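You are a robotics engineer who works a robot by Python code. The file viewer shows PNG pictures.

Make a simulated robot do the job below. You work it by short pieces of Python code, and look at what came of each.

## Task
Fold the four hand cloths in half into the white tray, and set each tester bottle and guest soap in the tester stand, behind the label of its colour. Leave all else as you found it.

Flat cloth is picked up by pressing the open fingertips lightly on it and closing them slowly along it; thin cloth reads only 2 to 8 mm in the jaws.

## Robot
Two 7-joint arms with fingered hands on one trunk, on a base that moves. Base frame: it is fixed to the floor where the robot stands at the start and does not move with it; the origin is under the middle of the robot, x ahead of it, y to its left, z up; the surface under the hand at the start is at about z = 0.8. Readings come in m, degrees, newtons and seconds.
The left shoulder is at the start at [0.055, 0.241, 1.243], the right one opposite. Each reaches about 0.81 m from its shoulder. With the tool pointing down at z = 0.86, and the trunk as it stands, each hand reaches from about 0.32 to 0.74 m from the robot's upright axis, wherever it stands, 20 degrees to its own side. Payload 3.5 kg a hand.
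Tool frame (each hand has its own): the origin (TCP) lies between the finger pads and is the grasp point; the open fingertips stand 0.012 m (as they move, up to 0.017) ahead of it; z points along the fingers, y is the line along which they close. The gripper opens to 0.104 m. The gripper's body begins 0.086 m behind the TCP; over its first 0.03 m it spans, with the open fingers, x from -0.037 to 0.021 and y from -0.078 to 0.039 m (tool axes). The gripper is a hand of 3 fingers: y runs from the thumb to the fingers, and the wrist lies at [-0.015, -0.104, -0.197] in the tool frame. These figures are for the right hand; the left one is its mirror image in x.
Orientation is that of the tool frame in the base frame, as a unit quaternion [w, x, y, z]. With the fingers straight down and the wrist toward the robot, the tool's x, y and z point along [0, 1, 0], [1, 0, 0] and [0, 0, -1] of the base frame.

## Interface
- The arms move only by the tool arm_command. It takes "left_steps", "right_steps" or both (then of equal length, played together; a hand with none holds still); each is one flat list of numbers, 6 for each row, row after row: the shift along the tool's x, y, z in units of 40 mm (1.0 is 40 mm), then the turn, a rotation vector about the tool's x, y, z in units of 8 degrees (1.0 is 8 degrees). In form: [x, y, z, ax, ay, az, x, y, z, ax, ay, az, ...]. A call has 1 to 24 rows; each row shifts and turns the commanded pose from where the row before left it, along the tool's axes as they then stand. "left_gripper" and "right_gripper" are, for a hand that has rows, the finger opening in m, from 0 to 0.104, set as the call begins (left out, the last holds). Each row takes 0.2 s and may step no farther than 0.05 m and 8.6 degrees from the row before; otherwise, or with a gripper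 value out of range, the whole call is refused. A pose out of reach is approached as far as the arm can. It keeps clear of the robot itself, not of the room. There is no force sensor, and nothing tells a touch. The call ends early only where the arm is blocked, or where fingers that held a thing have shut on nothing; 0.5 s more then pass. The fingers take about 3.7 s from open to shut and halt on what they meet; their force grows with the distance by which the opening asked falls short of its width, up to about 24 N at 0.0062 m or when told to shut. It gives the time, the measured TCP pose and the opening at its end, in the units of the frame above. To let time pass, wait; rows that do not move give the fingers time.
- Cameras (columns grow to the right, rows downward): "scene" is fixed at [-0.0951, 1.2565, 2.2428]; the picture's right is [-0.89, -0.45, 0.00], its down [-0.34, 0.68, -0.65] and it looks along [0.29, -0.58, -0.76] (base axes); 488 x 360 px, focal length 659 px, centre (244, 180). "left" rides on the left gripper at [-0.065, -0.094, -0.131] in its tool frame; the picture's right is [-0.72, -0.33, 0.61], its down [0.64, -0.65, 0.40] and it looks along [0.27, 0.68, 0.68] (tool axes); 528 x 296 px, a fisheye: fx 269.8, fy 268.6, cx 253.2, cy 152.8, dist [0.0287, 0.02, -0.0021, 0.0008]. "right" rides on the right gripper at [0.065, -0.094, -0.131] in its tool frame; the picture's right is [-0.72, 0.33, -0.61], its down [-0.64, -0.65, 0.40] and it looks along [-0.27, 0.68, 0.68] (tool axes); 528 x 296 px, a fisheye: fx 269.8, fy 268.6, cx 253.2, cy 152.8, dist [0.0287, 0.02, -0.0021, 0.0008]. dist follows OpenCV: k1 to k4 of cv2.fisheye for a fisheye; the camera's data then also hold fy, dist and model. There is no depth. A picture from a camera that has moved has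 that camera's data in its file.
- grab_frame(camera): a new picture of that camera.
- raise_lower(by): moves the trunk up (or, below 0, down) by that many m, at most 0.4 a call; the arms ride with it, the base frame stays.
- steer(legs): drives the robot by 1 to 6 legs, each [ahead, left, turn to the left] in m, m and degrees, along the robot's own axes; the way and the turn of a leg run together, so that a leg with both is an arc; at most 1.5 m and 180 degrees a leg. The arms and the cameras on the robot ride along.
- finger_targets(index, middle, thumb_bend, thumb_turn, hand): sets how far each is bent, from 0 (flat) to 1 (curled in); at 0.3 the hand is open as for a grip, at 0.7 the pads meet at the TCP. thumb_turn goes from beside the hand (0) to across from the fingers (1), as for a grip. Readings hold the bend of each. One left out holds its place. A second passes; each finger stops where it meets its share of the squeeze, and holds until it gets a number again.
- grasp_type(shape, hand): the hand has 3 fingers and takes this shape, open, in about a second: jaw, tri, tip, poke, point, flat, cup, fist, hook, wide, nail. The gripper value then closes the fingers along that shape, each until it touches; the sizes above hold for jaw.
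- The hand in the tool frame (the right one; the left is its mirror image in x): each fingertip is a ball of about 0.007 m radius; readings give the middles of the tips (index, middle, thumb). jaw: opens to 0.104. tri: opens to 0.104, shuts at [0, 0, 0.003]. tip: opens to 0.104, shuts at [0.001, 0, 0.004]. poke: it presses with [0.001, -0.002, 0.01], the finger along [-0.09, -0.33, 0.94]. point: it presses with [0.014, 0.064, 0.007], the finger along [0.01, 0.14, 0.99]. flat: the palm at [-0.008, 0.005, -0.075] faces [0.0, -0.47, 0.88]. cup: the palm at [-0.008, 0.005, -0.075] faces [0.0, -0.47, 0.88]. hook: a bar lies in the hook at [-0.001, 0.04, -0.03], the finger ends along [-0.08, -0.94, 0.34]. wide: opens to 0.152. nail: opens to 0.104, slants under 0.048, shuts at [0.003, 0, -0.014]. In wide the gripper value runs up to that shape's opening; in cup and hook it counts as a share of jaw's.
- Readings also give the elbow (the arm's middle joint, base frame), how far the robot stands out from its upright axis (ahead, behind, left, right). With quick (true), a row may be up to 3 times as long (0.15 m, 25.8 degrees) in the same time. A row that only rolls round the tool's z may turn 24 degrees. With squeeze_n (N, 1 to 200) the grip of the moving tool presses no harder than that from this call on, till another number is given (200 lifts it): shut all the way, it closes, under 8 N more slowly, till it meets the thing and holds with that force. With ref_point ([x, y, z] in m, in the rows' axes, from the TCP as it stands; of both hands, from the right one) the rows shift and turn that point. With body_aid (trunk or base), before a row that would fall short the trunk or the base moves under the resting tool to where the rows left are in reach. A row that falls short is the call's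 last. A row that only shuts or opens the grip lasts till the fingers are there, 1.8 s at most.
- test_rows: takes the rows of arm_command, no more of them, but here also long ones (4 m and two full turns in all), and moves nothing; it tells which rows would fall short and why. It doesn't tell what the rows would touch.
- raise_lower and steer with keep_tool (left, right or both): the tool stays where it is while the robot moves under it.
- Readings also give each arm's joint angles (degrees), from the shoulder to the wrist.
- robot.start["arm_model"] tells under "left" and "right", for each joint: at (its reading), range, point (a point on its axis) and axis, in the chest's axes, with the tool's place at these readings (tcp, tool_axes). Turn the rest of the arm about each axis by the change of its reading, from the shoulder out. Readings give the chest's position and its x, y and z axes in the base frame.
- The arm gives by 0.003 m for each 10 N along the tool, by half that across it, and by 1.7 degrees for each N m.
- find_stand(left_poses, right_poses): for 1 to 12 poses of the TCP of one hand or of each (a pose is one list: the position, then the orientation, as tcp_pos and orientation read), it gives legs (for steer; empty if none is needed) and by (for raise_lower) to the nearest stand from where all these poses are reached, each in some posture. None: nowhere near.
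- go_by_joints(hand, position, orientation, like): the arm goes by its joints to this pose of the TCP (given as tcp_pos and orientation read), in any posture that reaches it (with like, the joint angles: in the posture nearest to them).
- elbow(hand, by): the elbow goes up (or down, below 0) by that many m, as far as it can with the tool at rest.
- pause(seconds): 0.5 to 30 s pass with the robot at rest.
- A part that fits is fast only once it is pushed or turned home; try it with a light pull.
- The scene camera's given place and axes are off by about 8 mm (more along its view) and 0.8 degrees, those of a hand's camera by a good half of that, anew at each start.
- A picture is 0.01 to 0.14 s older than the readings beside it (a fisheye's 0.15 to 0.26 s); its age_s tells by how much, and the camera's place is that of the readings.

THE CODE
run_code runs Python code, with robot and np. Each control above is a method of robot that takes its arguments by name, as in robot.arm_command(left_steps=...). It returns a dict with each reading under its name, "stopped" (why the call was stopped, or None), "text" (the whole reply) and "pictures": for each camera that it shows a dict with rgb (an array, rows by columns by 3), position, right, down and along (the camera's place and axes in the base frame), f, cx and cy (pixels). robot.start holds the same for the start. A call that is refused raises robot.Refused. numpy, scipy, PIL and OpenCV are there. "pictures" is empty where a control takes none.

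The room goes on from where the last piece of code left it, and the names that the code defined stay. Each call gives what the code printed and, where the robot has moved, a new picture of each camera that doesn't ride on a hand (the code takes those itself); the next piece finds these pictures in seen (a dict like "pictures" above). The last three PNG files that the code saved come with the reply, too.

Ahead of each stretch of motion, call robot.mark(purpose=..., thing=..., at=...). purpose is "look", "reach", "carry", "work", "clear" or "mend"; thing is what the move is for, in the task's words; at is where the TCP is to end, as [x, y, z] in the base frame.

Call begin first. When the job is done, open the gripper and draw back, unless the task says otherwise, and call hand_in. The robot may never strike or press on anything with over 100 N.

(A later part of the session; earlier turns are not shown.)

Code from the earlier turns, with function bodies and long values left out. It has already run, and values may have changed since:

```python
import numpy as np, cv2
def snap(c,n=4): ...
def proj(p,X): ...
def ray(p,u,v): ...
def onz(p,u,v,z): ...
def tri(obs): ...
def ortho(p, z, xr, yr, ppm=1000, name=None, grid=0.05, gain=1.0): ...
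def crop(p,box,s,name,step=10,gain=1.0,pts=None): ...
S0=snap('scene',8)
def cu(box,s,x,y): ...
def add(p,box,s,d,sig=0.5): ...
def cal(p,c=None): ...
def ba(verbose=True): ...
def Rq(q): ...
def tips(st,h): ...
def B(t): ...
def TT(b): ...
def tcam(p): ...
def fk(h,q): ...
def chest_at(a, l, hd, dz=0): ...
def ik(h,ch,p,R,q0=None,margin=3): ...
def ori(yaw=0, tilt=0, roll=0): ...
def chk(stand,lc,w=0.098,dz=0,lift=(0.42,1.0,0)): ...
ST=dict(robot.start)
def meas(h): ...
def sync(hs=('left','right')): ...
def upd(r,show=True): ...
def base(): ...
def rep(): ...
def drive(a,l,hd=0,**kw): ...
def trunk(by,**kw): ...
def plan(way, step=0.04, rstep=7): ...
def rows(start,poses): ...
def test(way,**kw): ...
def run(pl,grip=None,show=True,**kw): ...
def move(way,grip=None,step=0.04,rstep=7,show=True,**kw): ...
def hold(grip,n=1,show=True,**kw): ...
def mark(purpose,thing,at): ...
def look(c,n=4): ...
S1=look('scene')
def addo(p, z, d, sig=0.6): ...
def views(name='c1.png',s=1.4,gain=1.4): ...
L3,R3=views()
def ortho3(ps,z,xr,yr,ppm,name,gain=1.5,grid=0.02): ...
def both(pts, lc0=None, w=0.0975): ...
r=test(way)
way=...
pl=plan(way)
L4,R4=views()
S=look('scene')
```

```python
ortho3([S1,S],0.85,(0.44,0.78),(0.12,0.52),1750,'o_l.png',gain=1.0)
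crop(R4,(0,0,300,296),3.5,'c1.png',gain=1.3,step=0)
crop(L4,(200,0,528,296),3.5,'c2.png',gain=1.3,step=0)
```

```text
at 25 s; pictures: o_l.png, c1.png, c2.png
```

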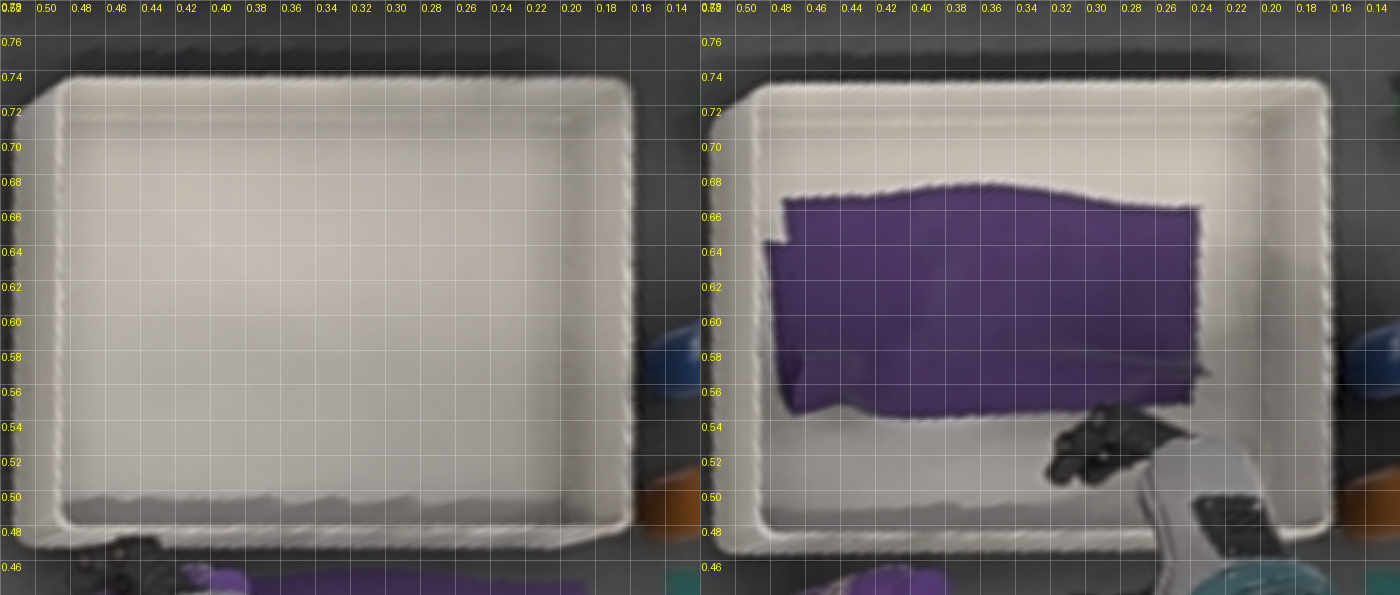

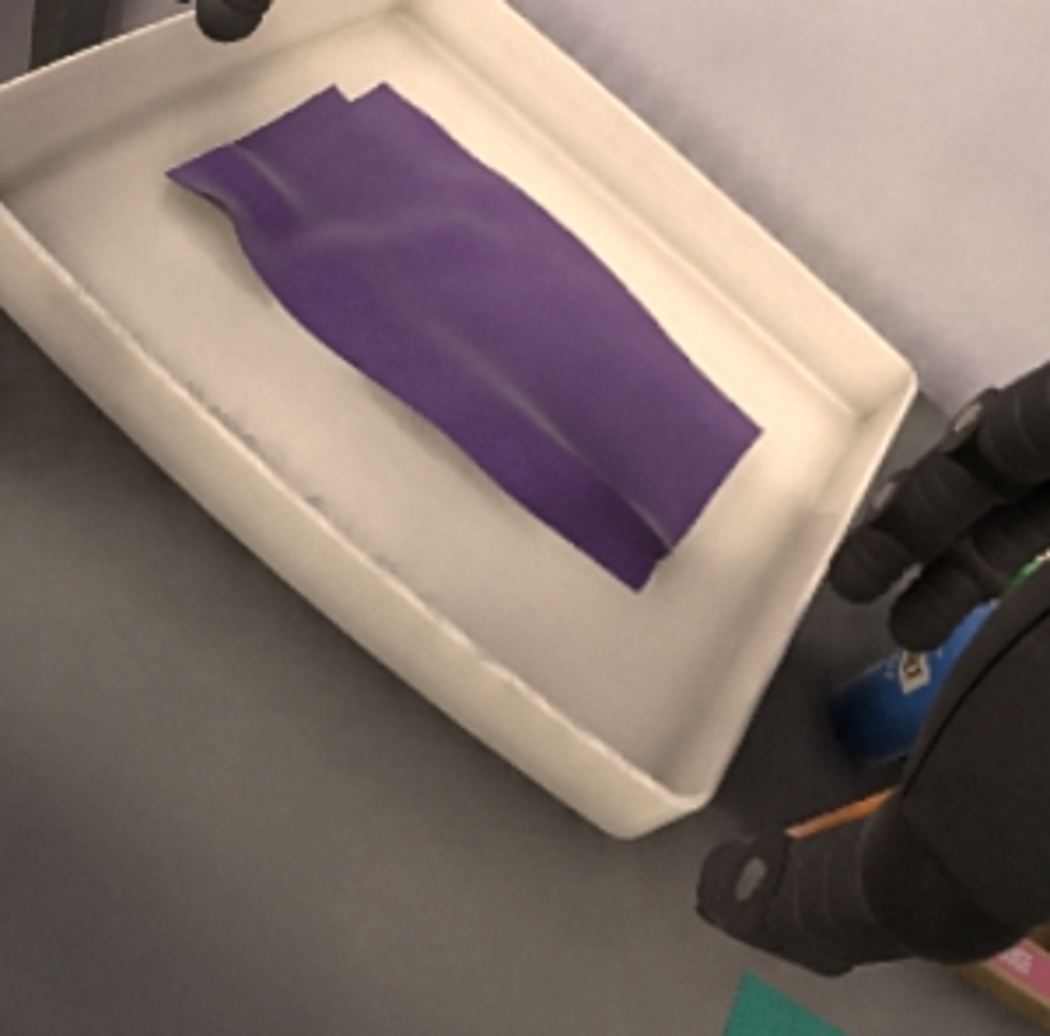

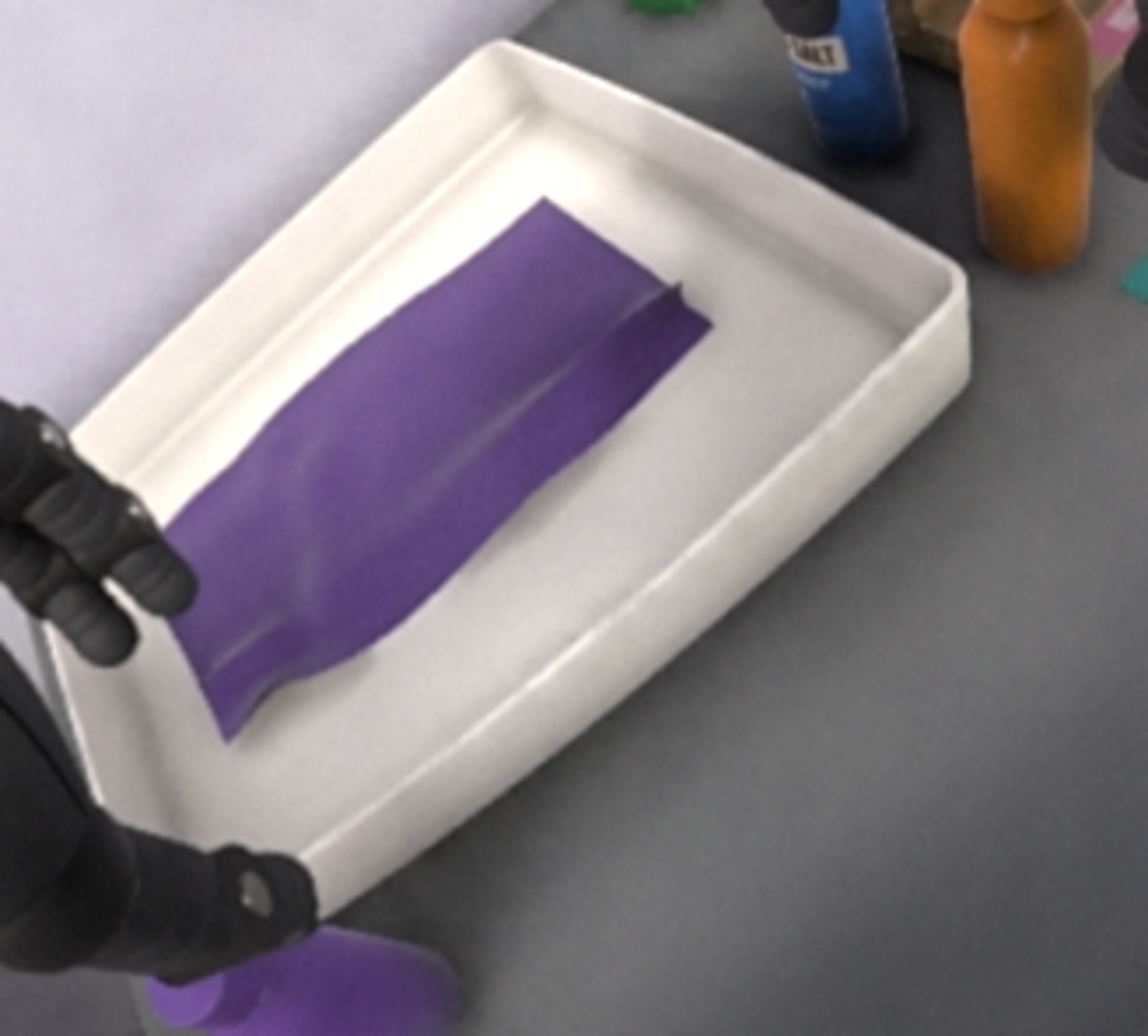

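```python
ortho3([S1],0.8,(0.18,0.5),(-0.2,0.15),3000,'o_l.png',gain=1.4)
ortho3([S0],0.8,(0.18,0.5),(-0.76,-0.15),2300,'o_r.png',gain=1.2)
def pair(pts):
    # pts: (a, l centre, z, tilt, yaw, half spacing[, step])
    o={'left':[],'right':[]}
    for q in pts:
        th=np.radians(q[4])
        for h,s in [('left',1),('right',-1)]:
            o[h].append(([q[0]-s*q[5]*np.sin(th),q[1]+s*q[5]*np.cos(th),q[2]],ori(q[4],q[3]))+tuple(q[6:]))
    return o
way=pair([(0.385,0.15,0.935,0,-2,0.097),(0.345,0.0,0.88,0,-3.8,0.097),(0.333,-0.02,0.81,0,-3.8,0.097),(0.35,-0.01,0.915,0,-3,0.095),(0.41,0.08,0.99,0,-2,0.094),(0.43,0.25,1.0,0,0,0.094)])
r=test(way)
```

```text
23 rows: every row is in reach
left fingertips at the last pose, as now bent (base frame): [[0.369, 0.44, 0.996], [0.366, 0.456, 0.996], [0.3, 0.429, 0.997]]
right fingertips at the last pose, as now bent (base frame): [[0.412, 0.269, 0.996], [0.416, 0.252, 0.996], [0.345, 0.246, 0.997]]
at 25 s; pictures: scene, o_l.png, o_r.png
```

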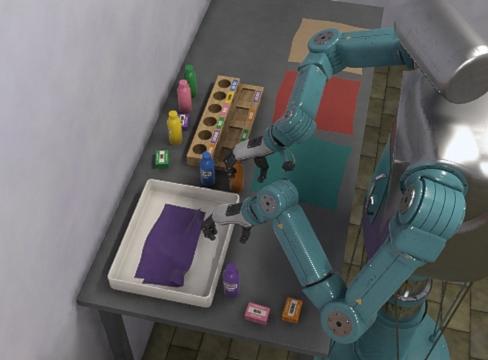

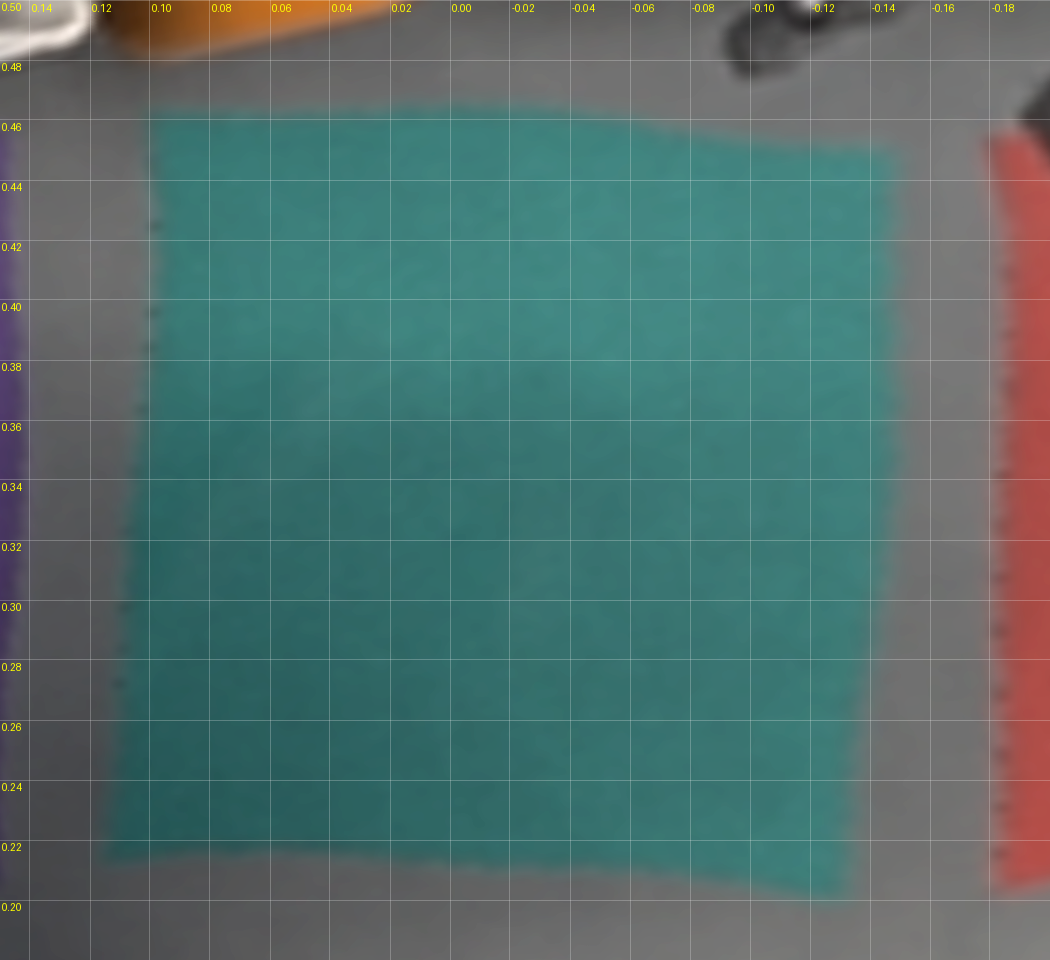

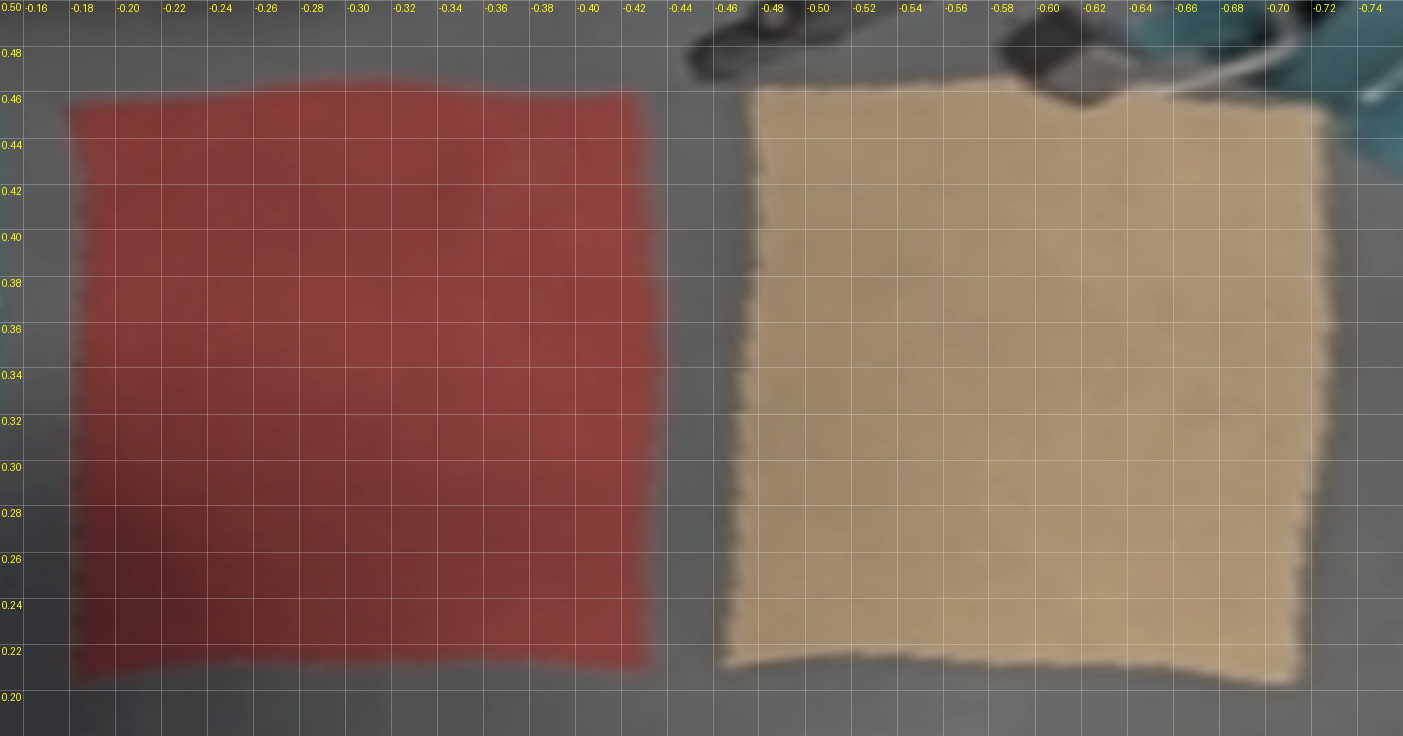

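```python
def pinch(ac,lc,yaw,via,w=0.097,op=0.044,zc=0.8102):
    way=pair(via+[(ac,lc,0.83,0,yaw,w,0.03),(ac,lc,zc,0,yaw,w,0.008)])
    r=test(way)
    assert 'short' not in r['text']
    move(way,grip={'left':op,'right':op})
mark('reach','teal hand cloth',[0.338,0.076,0.81])
pinch(0.3335,-0.021,-3.2,[(0.39,0.16,0.945,0,-2,0.097),(0.345,0.005,0.885,0,-3.2,0.097)])
print(ST['left_fingertips'],ST['right_fingertips'])
mark('work','teal hand cloth',[0.338,0.076,0.81])
hold({'left':0,'right':0},n=3)
print(ST['left_fingertips'],ST['right_fingertips'])
L3,R3=views(); S=look('scene')
ortho3([S,L3,R3],0.8,(0.18,0.5),(-0.18,0.14),1500,'o_l.png',gain=1.8)
```

```text
15 rows: every row is in reach
left fingertips at the last pose, as now bent (base frame): [[0.345, 0.155, 0.806], [0.343, 0.172, 0.806], [0.275, 0.148, 0.807]]
right fingertips at the last pose, as now bent (base frame): [[0.38, -0.023, 0.807], [0.383, -0.04, 0.807], [0.311, -0.042, 0.808]]
t 28.6 base [-0.005  0.22   0.062] chest z 1.294
  left [0.3387 0.0761 0.8126] err mm [-0.2  0.2  2.4] deg [-0.1 -0.1  0.4] w 0.0437 q [36.8, -11.9, -88.4, 73.1, -4.5, -83.2, 86.7]
  right [ 0.328  -0.1172  0.8119] err mm [-0.1  0.6  1.7] deg [-0.  -0.2 -0.1] w 0.0444 q [44.3, 72.7, -99.4, 116.9, -7.6, -46.4, 100.7]
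[[-0.0052, 0.0293, 0.0041], [0.0109, 0.029, 0.0037], [0.0001, -0.0299, 0.0031]] [[0.0062, 0.0281, 0.0035], [-0.0114, 0.0285, 0.0039], [-0.001, -0.031, 0.0025]]
STOPPED: stopped in row 1 (right hand): the held thing left the tool; the commanded pose is now the measured one
time_s: 31.7
left_tcp_pos: [0.311, 0.1547, 0.812]
left_orientation: [0.0, 0.637, 0.771, -0.001]
left_gripper_width: 0.0053
left_shape: jaw
left_bend: [0.7, 0.75, 0.72, 1.0]
left_fingertips: [[-0.0044, 0.0125, 0.0018], [0.0094, -0.0095, -0.0007], [-0.0037, 0.005, -0.004]]
left_joint angles: [36.8, -11.9, -88.3, 73.0, -4.3, -83.1, 86.5]
left_elbow: [0.107, 0.408, 1.05]
right_tcp_pos: [0.3473, -0.0344, 0.8127]
right_orientation: [0.001, 0.638, 0.77, 0.001]
right_gripper_width: 0.0
right_shape: jaw
right_bend: [0.69, 0.71, 0.7, 1.0]
right_fingertips: [[0.0052, 0.005, 0.0055], [-0.0107, 0.0007, 0.0044], [0.0, -0.0079, 0.0028]]
right_joint angles: [44.4, 72.7, -99.3, 117.1, -7.5, -46.6, 100.6]
right_elbow: [0.183, -0.263, 1.201]
left joints allow a turn about the tool's z of: [80.0, 0.0]
right joints allow a turn about the tool's z of: [120.0, -320.0]
trunk travel left (down, up): [-0.388, 0.366]
robot x, y, heading: [-0.0571, 0.212, 13.9]
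stands out: [0.38, 0.24, 0.3, 0.59]
chest position: [-0.0305, 0.2206, 1.2939]
chest axes: [[0.9691, 0.2371, -0.0679], [-0.2376, 0.9714, -0.0002], [0.0659, 0.0163, 0.9977]]
stopped in row 1 (right hand): the held thing left the tool; the commanded pose is now the measured one
t 31.7 base [-0.005  0.22   0.062] chest z 1.2939
  left [0.339  0.0758 0.812 ] err mm [ 0.1 -0.   1.8] deg [-0.1  0.1  0.2] w 0.0053 q [36.8, -11.9, -88.3, 73.0, -4.3, -83.1, 86.5]
  right [ 0.329  -0.1165  0.8127] err mm [0.9 1.4 2.5] deg [-0.  -0.2  0.1] w 0.0 q [44.4, 72.7, -99.3, 117.1, -7.5, -46.6, 100.6]
Traceback (most recent call last):
  File "code23", line 11, in <module>
    hold({'left':0,'right':0},n=3)
    ~~~~^^^^^^^^^^^^^^^^^^^^^^^^^^
  File "code10", line 69, in hold
    def hold(grip,n=1,show=True,**kw): return run({h:[CMD[h]]*n for h in grip},grip,show,**kw)
                                              ~~~^^^^^^^^^^^^^^^^^^^^^^^^^^^^^^^^^^^^^^^^^^^^^
  File "code10", line 65, in run
    if r.get('stopped'): print(r['text']); rep(); sync(list(pl)); raise RuntimeError('stopped')
                                                                  ^^^^^^^^^^^^^^^^^^^^^^^^^^^^^
RuntimeError: stopped
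at 32 s; pictures: scene
```

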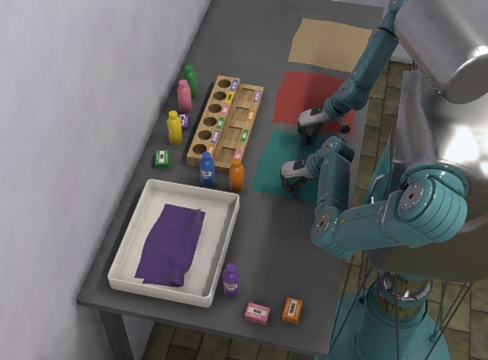

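```python
L3,R3=views(); S=look('scene')
ortho3([S,L3,R3],0.8,(0.18,0.5),(-0.18,0.14),1500,'o_l.png',gain=1.8)
crop(R3,(130,110,330,296),5,'c2.png',gain=2.2,step=0)
```

```text
at 33 s; pictures: c1.png, o_l.png, c2.png
```

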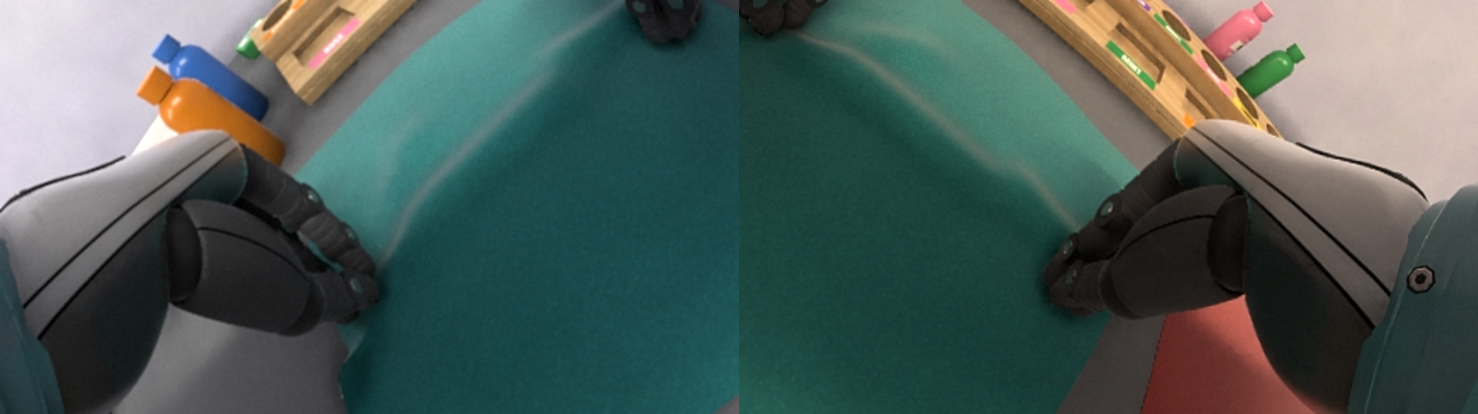

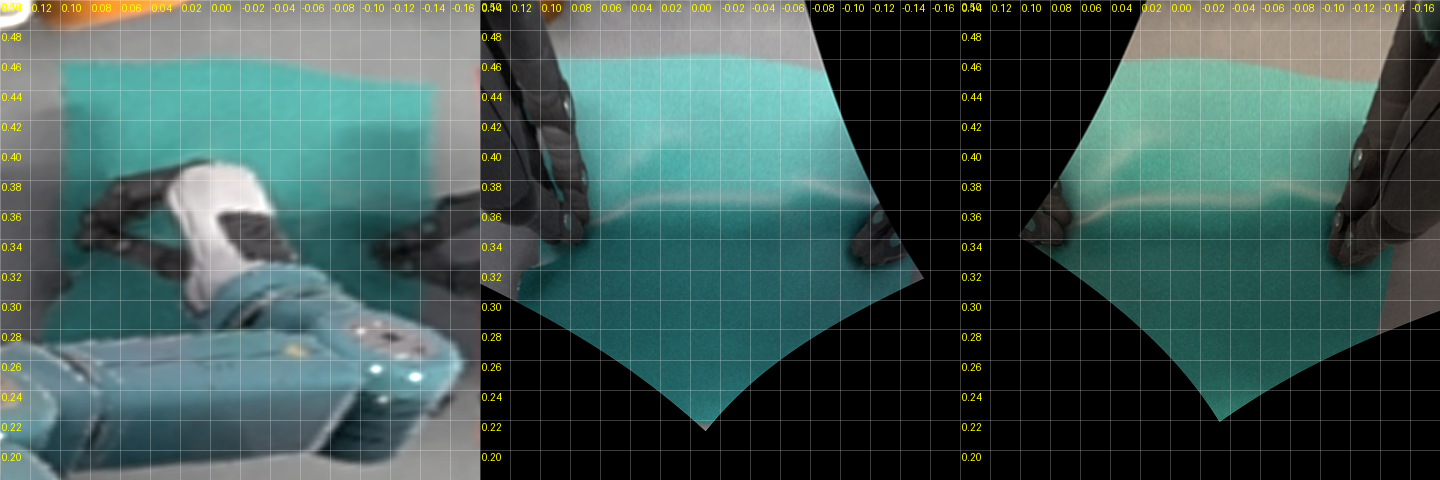

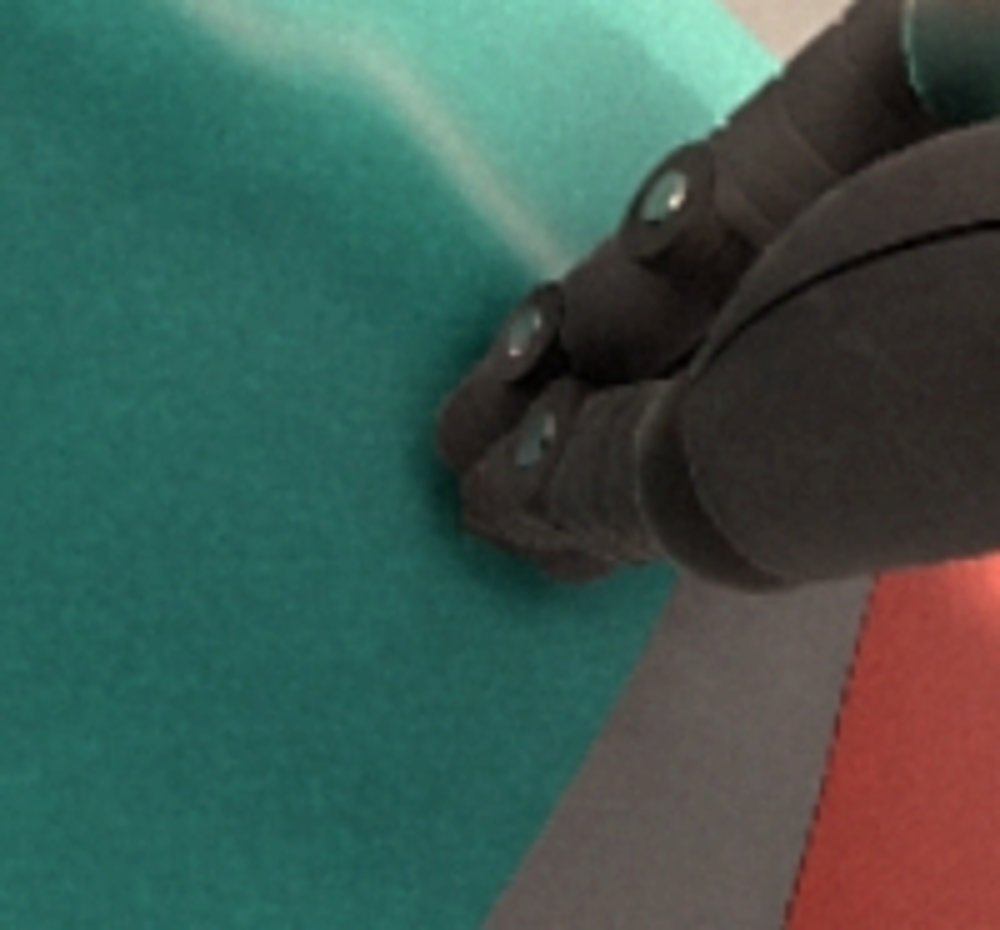

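```python
mark('mend','teal hand cloth',[0.338,0.076,0.81])
way=pair([(0.3335,-0.021,0.828,0,-3.2,0.097,0.008)])
pl=plan(way); pl={h:v+[v[-1]]*6 for h,v in pl.items()}
run(pl,grip={'left':0.068,'right':0.068})
print(ST['left_fingertips'],ST['right_fingertips'])
L3,R3=views(); S=look('scene')
ortho3([S,L3,R3],0.8,(0.18,0.5),(-0.18,0.14),1500,'o_l.png',gain=1.8)
```

```text
t 34.8 base [-0.005  0.22   0.062] chest z 1.2939
  left [0.3391 0.0761 0.8269] err mm [ 0.2  0.2 -1.1] deg [0.  0.2 0.2] w 0.0684 q [37.4, -11.5, -87.4, 76.1, -3.8, -85.8, 85.3]
  right [ 0.3269 -0.1179  0.8264] err mm [-1.2 -0.1 -1.6] deg [-0.  -0.2 -0.1] w 0.0684 q [45.3, 74.9, -98.9, 120.0, -5.6, -47.1, 98.8]
[[-0.0058, 0.0405, 0.0039], [0.0111, 0.0418, 0.0043], [0.0002, -0.0415, 0.0036]] [[0.0058, 0.041, 0.004], [-0.0107, 0.0408, 0.0039], [0.0007, -0.0423, 0.0032]]
at 35 s; pictures: scene, c1.png, o_l.png
```

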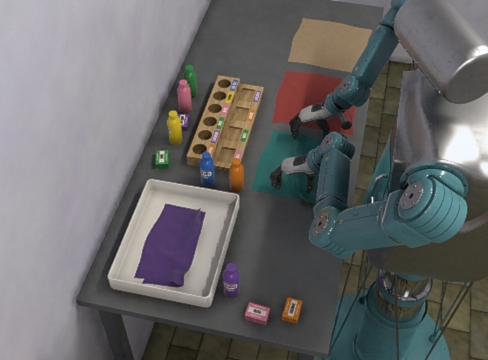

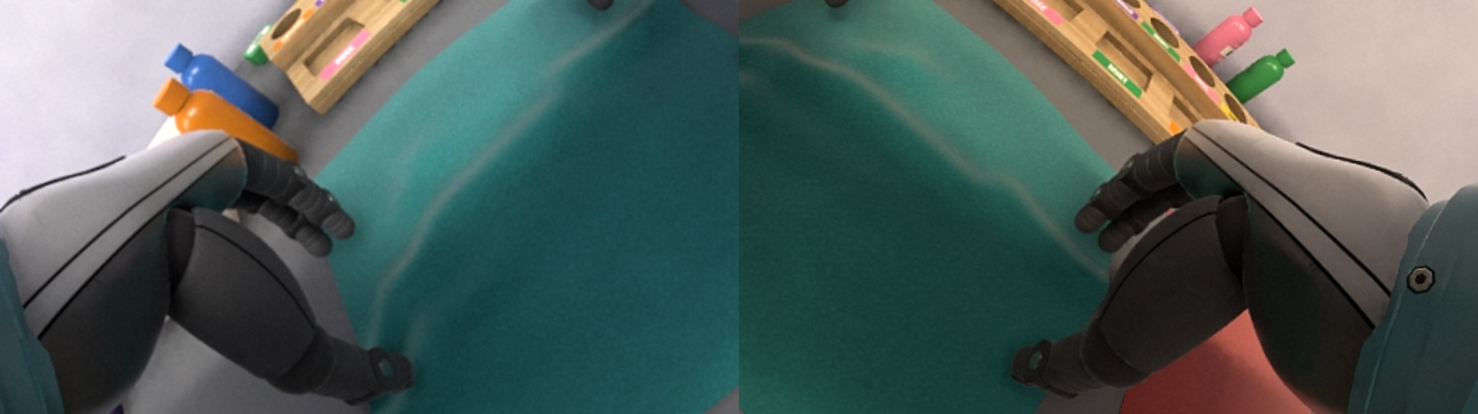

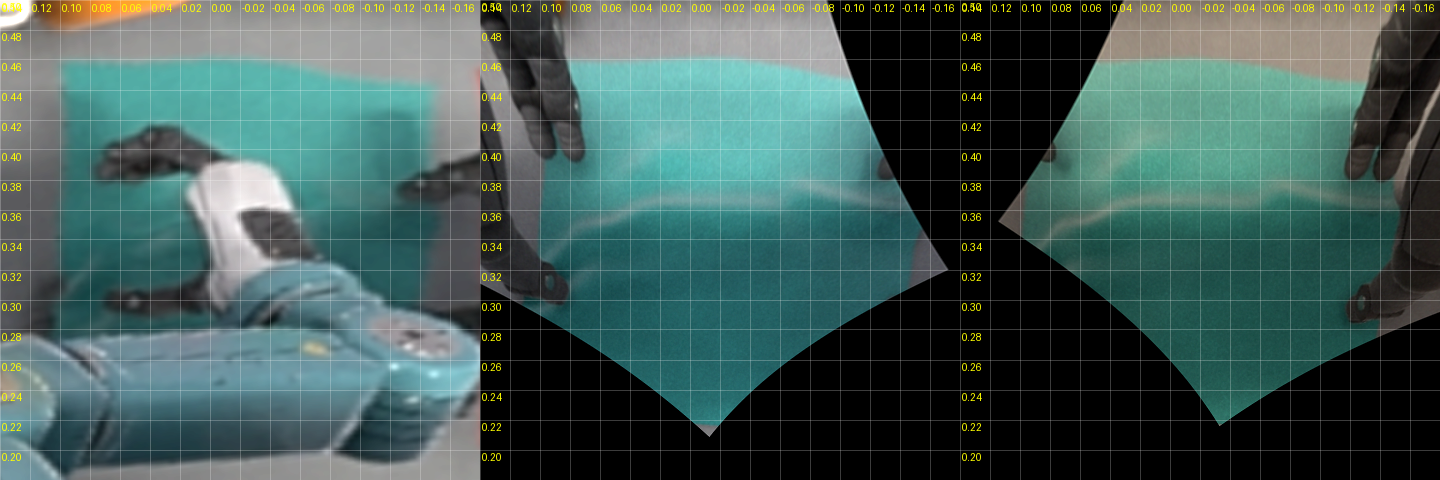

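```python
move(pair([(0.3345,-0.021,0.8095,0,-3.2,0.096,0.007)]))
mark('work','teal hand cloth',[0.338,0.076,0.81])
try: hold({'left':0,'right':0},n=3)
except RuntimeError: pass
print(ST['left_fingertips'],ST['right_fingertips'])
L3,R3=views(); S=look('scene')
ortho3([S,L3,R3],0.8,(0.18,0.5),(-0.18,0.14),1500,'o_l.png',gain=1.8)
```

```text
t 35.8 base [-0.005  0.22   0.062] chest z 1.2941
  left [0.3403 0.0749 0.8123] err mm [0.4 0.  2.8] deg [-0.  -0.3  0.2] w 0.0683 q [36.4, -12.3, -87.9, 72.3, -5.1, -82.7, 86.2]
  right [ 0.3291 -0.1171  0.8119] err mm [-0.  -0.3  2.4] deg [-0.1 -0.4 -0.1] w 0.0683 q [43.6, 72.5, -98.5, 116.7, -7.8, -46.6, 100.6]
t 38.9 base [-0.005  0.22   0.162] chest z 1.2939
  left [0.3404 0.0752 0.8116] err mm [0.5 0.3 2.1] deg [-0.1 -0.1  0.2] w 0.0123 q [36.4, -12.2, -87.8, 72.4, -4.9, -82.7, 86.1]
  right [ 0.3292 -0.1163  0.8094] err mm [ 0.1  0.5 -0.1] deg [-0.  -0.3  0.1] w 0.0162 q [43.5, 72.3, -98.6, 116.3, -8.0, -46.2, 100.8]
[[-0.0058, 0.0107, 0.0027], [0.0108, 0.0108, 0.0023], [-0.0024, -0.0016, -0.0007]] [[0.0047, 0.0009, 0.0005], [-0.0106, 0.0147, 0.0003], [-0.0004, -0.0077, -0.0012]]
at 41 s; pictures: scene, c1.png, o_l.png
```

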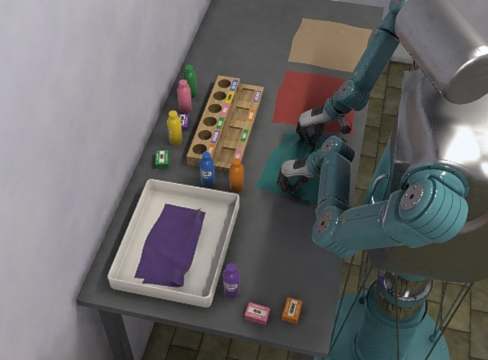

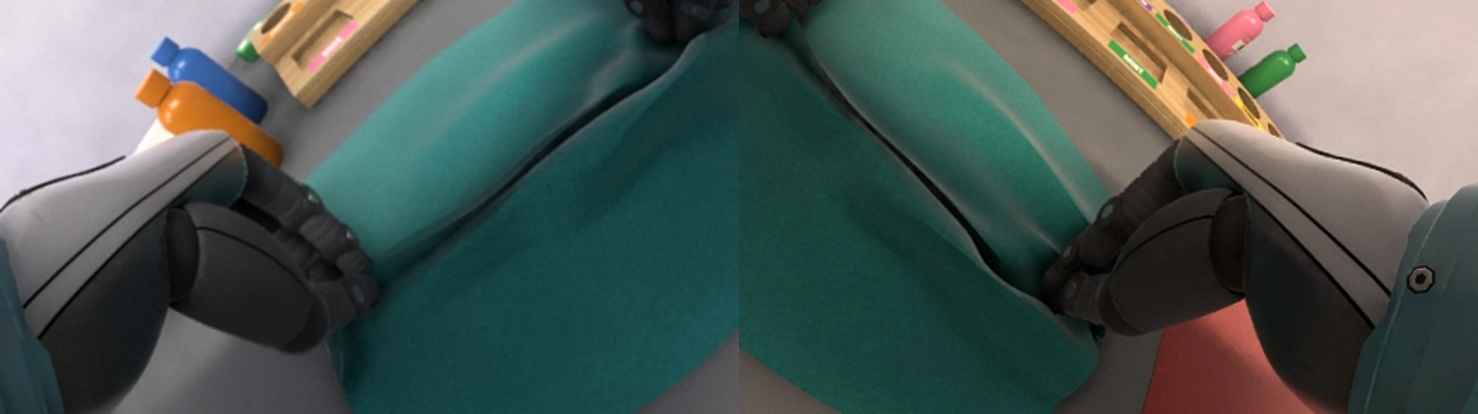

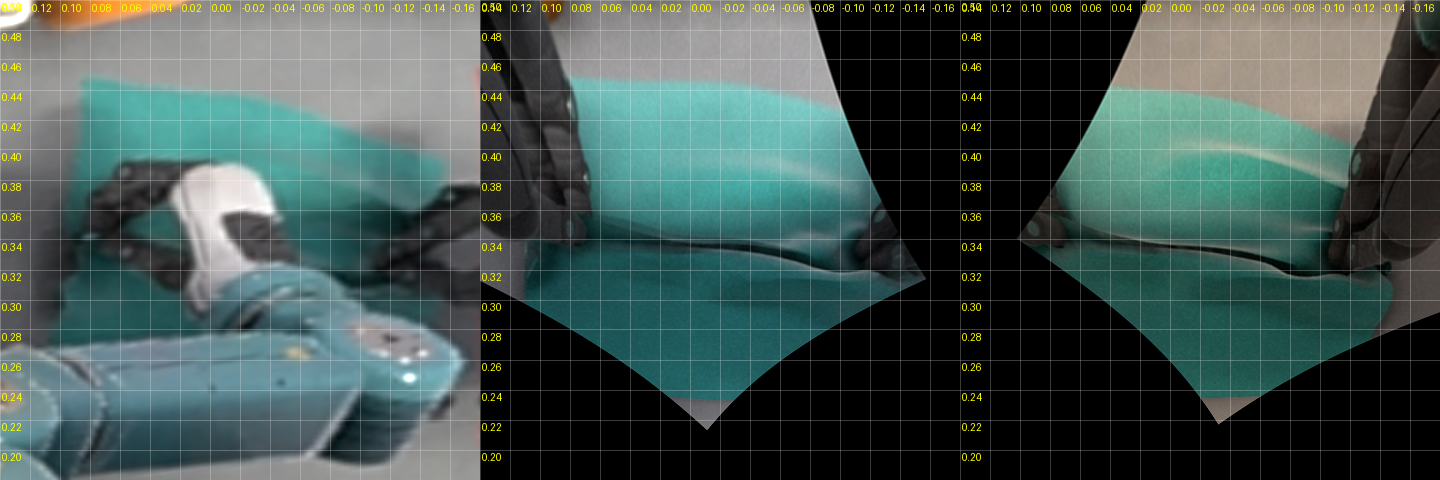

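```python
mark('carry','teal hand cloth',[0.58,0.415,0.84])
way=pair([(0.336,-0.021,0.835,0,-3.2,0.0955,0.013),(0.35,-0.01,0.915,0,-3,0.094,0.028),(0.40,0.07,0.99,0,-2,0.093,0.033),(0.42,0.20,1.0,0,0,0.093)])
r=test(way)
if 'short' not in r['text']:
    move(way)
    print(ST['left_fingertips'],ST['right_fingertips'])
    L4,R4=views(); S=look('scene'); crop(S,(160,70,360,280),4.5,'c2.png',gain=1.5,step=0)
```

```text
13 rows: every row is in reach
left fingertips at the last pose, as now bent (base frame): [[0.347, 0.386, 0.995], [0.342, 0.397, 0.997], [0.335, 0.381, 0.998]]
right fingertips at the last pose, as now bent (base frame): [[0.377, 0.209, 0.997], [0.391, 0.194, 0.996], [0.378, 0.199, 0.996]]
t 44.3 base [-0.005  0.219  0.062] chest z 1.2942
  left [0.4201 0.2925 0.9994] err mm [ 0.1 -0.5 -0.6] deg [-0.  -0.2 -0. ] w 0.0043 q [65.0, 29.5, -80.2, 123.3, 28.8, -97.1, 84.2]
  right [0.4191 0.1052 0.9995] err mm [-0.9 -1.8 -0.5] deg [ 0.2 -0.3 -0.2] w 0.0 q [71.2, 38.9, -86.7, 127.7, 32.0, -90.2, 87.3]
[[-0.0014, 0.0093, 0.0041], [0.0104, 0.0072, 0.0019], [-0.0032, -0.0033, 0.0011]] [[0.0065, -0.0029, 0.0023], [-0.01, 0.0079, 0.0043], [-0.0029, -0.0035, 0.002]]
at 45 s; pictures: scene, c1.png, c2.png
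```

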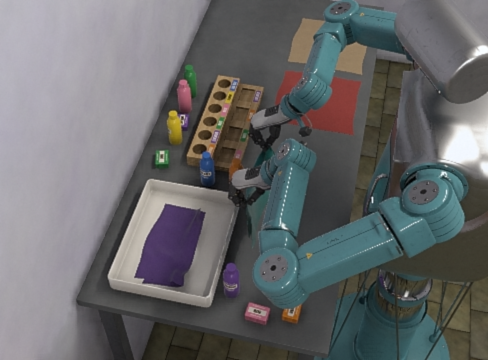

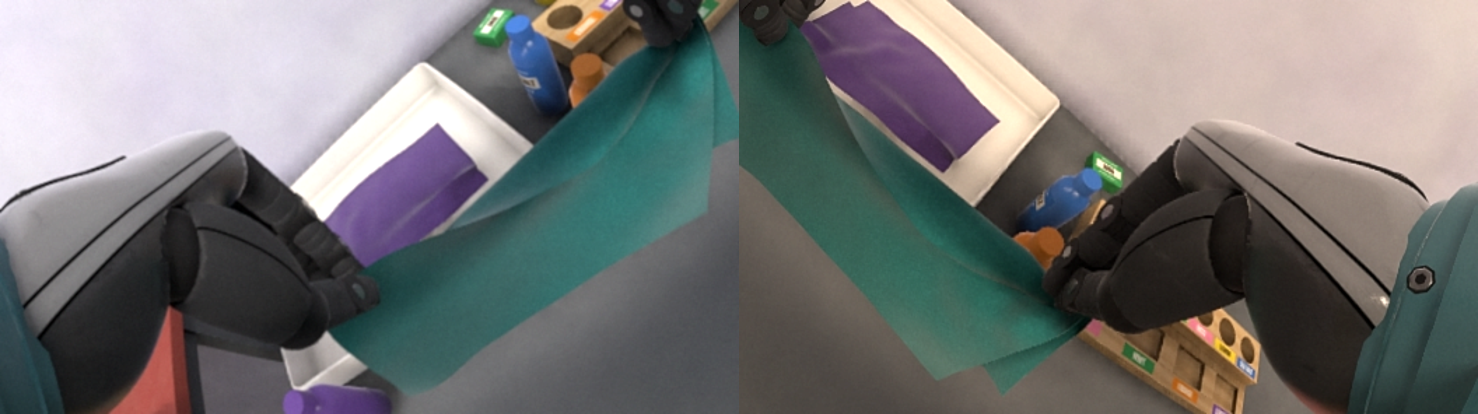

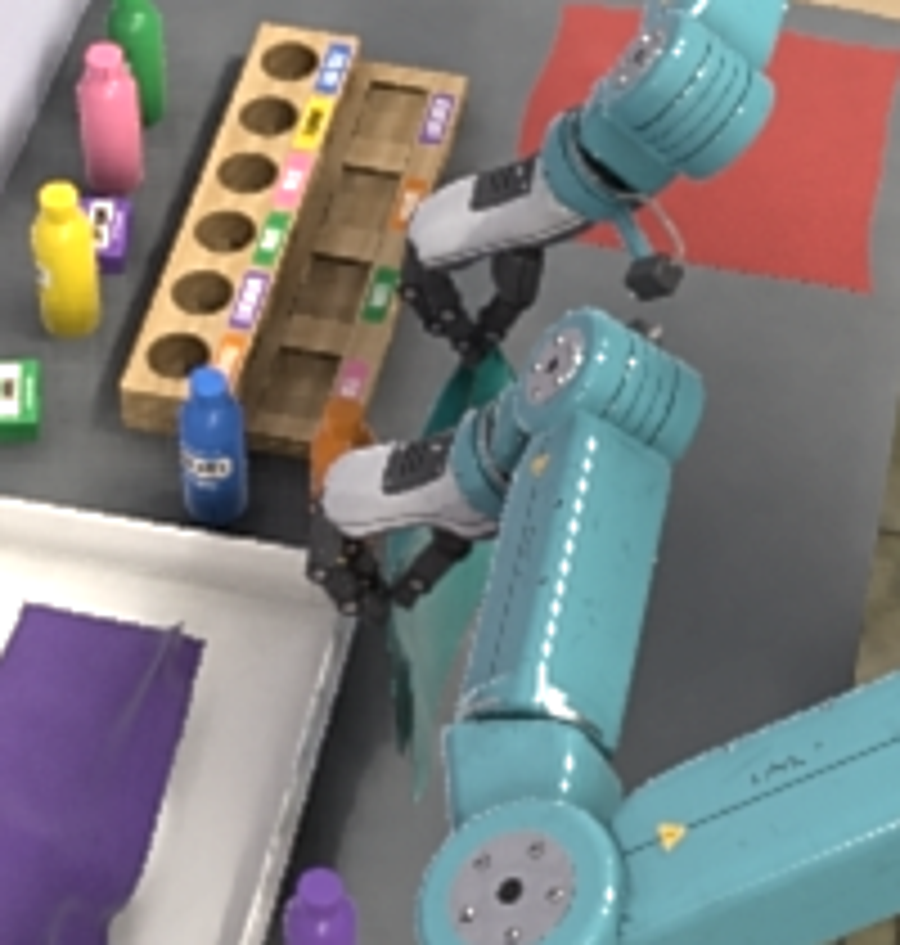

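```python
print(tri([(tcam(L4),505,151),(tcam(R4),141.4,271.4)]))
print(tri([(tcam(L4),300,281),(tcam(S),252.3,247.4)]))
crop(L4,(200,0,528,296),3.5,'c1.png',gain=1.6,step=20)
crop(R4,(0,0,300,296),3.5,'c2.png',gain=1.6,step=20)
```

```text
(array([0.38027409, 0.10352067, 0.85116973]), array([0.00097335, 0.00097335]))
(array([0.39793967, 0.34134399, 0.880783  ]), array([0.00051568, 0.00051568]))
at 45 s; pictures: c1.png, c2.png
```

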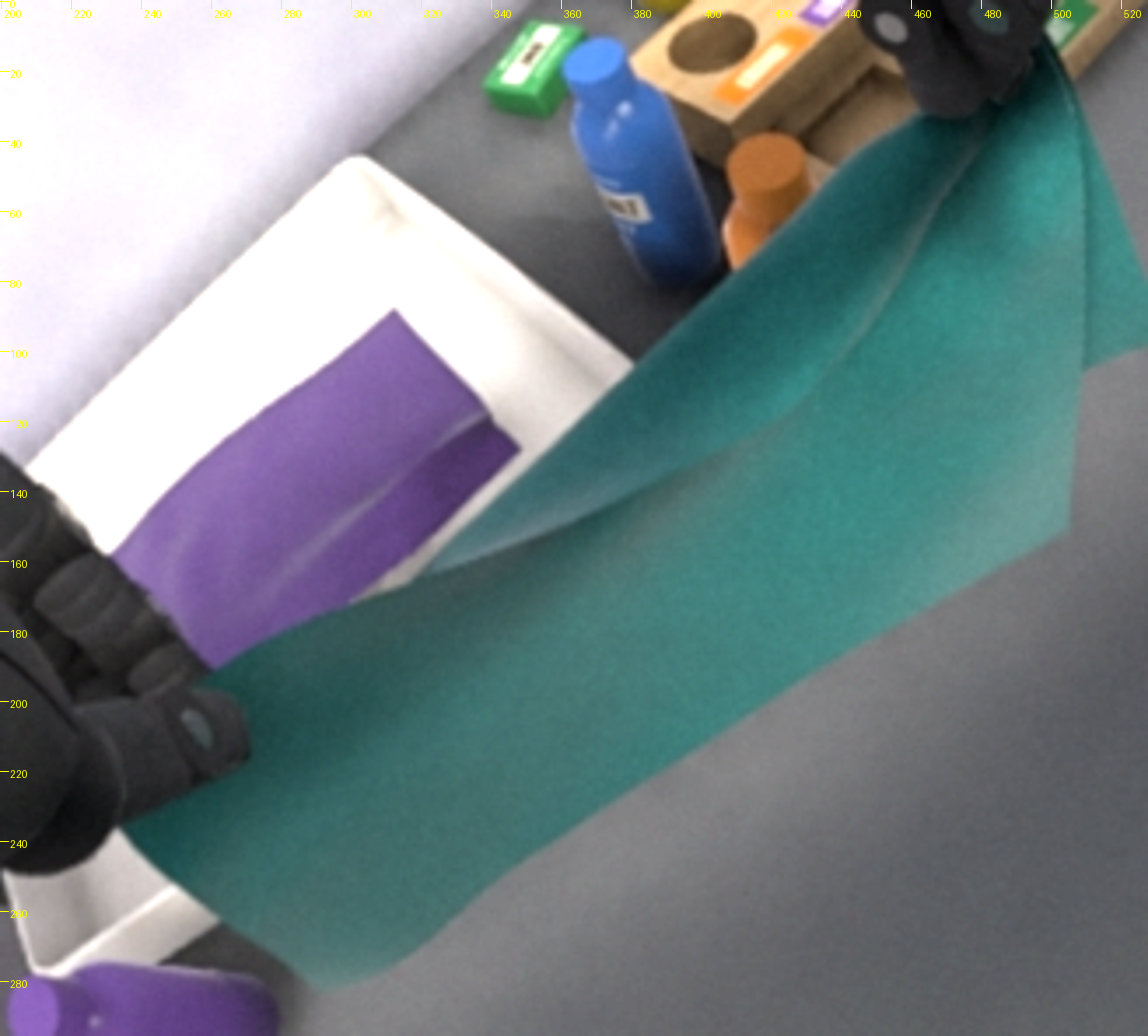

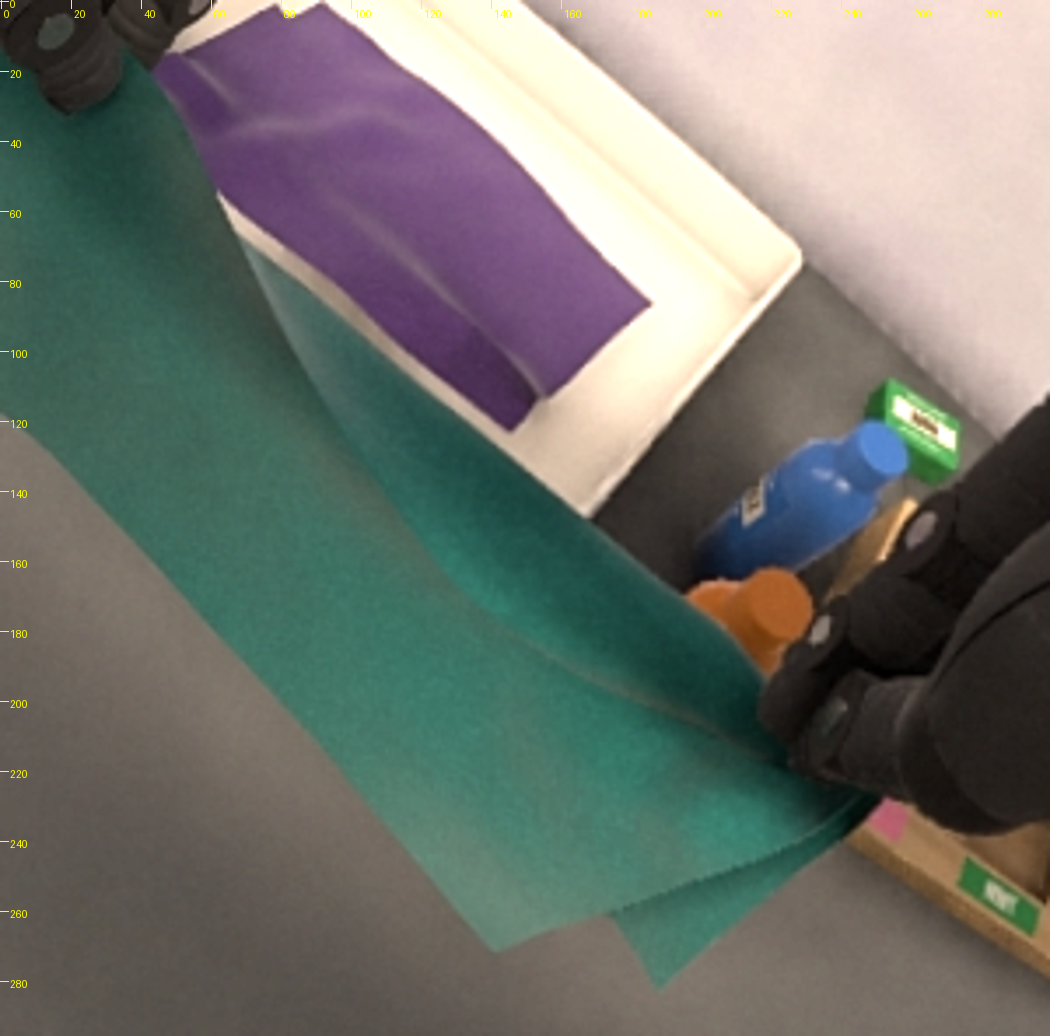

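```python
q=tcam(R4); d=ray(q,188.6,282.5)
for z in [0.88,0.89,0.9,0.91,0.92]: X=onz(q,188.6,282.5,z); print(X.round(3),proj(tcam(L4),X).round(0),np.linalg.norm(X-meas('right')[0]).round(3))
for a0,tl in [(0.30,-10),(0.31,0),(0.325,0)]:
    way=pair([(0.37,0.06,0.985,tl/2,0,0.095),(a0,-0.03,0.952,tl,0,0.095,0.03),(a0+0.018,-0.03,0.922,tl,0,0.095,0.02),(a0+0.07,-0.03,0.868,tl/2,0,0.095,0.022),(0.425,-0.03,0.822,0,0,0.095,0.02)])
    r=test(way)
```

```text
[0.391 0.064 0.88 ] [525. 102.] 0.129
[0.389 0.068 0.89 ] [526. 100.] 0.12
[0.386 0.072 0.9  ] [528.  98.] 0.11
[0.384 0.076 0.91 ] [530.  96.] 0.101
[0.381 0.08  0.92 ] [532.  94.] 0.092
18 rows: every row is in reach
left fingertips at the last pose, as now bent (base frame): [[0.406, 0.166, 0.817], [0.401, 0.177, 0.819], [0.395, 0.161, 0.82]]
right fingertips at the last pose, as now bent (base frame): [[0.438, -0.015, 0.818], [0.452, -0.028, 0.816], [0.44, -0.024, 0.818]]
18 rows: every row is in reach
left fingertips at the last pose, as now bent (base frame): [[0.406, 0.166, 0.817], [0.401, 0.177, 0.819], [0.395, 0.161, 0.82]]
right fingertips at the last pose, as now bent (base frame): [[0.438, -0.015, 0.818], [0.452, -0.028, 0.816], [0.44, -0.024, 0.818]]
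17 rows: every row is in reach
left fingertips at the last pose, as now bent (base frame): [[0.406, 0.166, 0.817], [0.401, 0.177, 0.819], [0.395, 0.161, 0.82]]
right fingertips at the last pose, as now bent (base frame): [[0.438, -0.015, 0.818], [0.452, -0.028, 0.816], [0.44, -0.024, 0.818]]
at 45 s; pictures: scene
```

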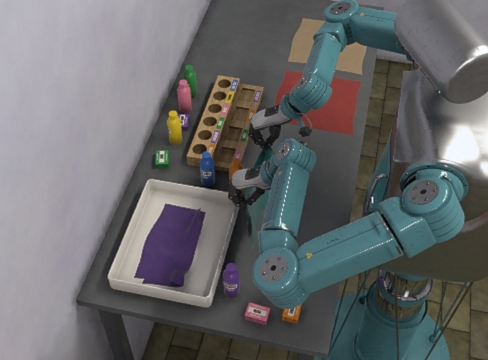

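```python
mark('mend','teal hand cloth',[0.42,-0.13,0.82])
way=pair([(0.365,0.05,0.985,-5,0,0.0945),(0.30,-0.033,0.955,-10,0,0.095,0.03),(0.318,-0.033,0.922,-10,0,0.095,0.02),(0.37,-0.033,0.868,-5,0,0.095,0.022),(0.42,-0.033,0.820,0,0,0.095,0.02)])
move(way)
L3,R3=views(); S=look('scene')
ortho3([S,L3,R3],0.803,(0.2,0.5),(-0.2,0.12),1500,'o_l.png',gain=1.8)
```

```text
t 49.6 base [-0.005  0.22   0.062] chest z 1.2939
  left [0.42   0.0619 0.8185] err mm [ 0.  -0.1 -1.5] deg [-0.1  0.2 -0. ] w 0.0042 q [51.7, -19.7, -95.3, 52.3, 13.5, -71.4, 90.9]
  right [ 0.4196 -0.1288  0.8178] err mm [-0.4 -0.8 -2.2] deg [ 0.1  0.2 -0.2] w 0.0 q [51.3, 66.4, -93.7, 102.5, 12.2, -36.4, 81.7]
at 50 s; pictures: scene, c1.png, o_l.png
```

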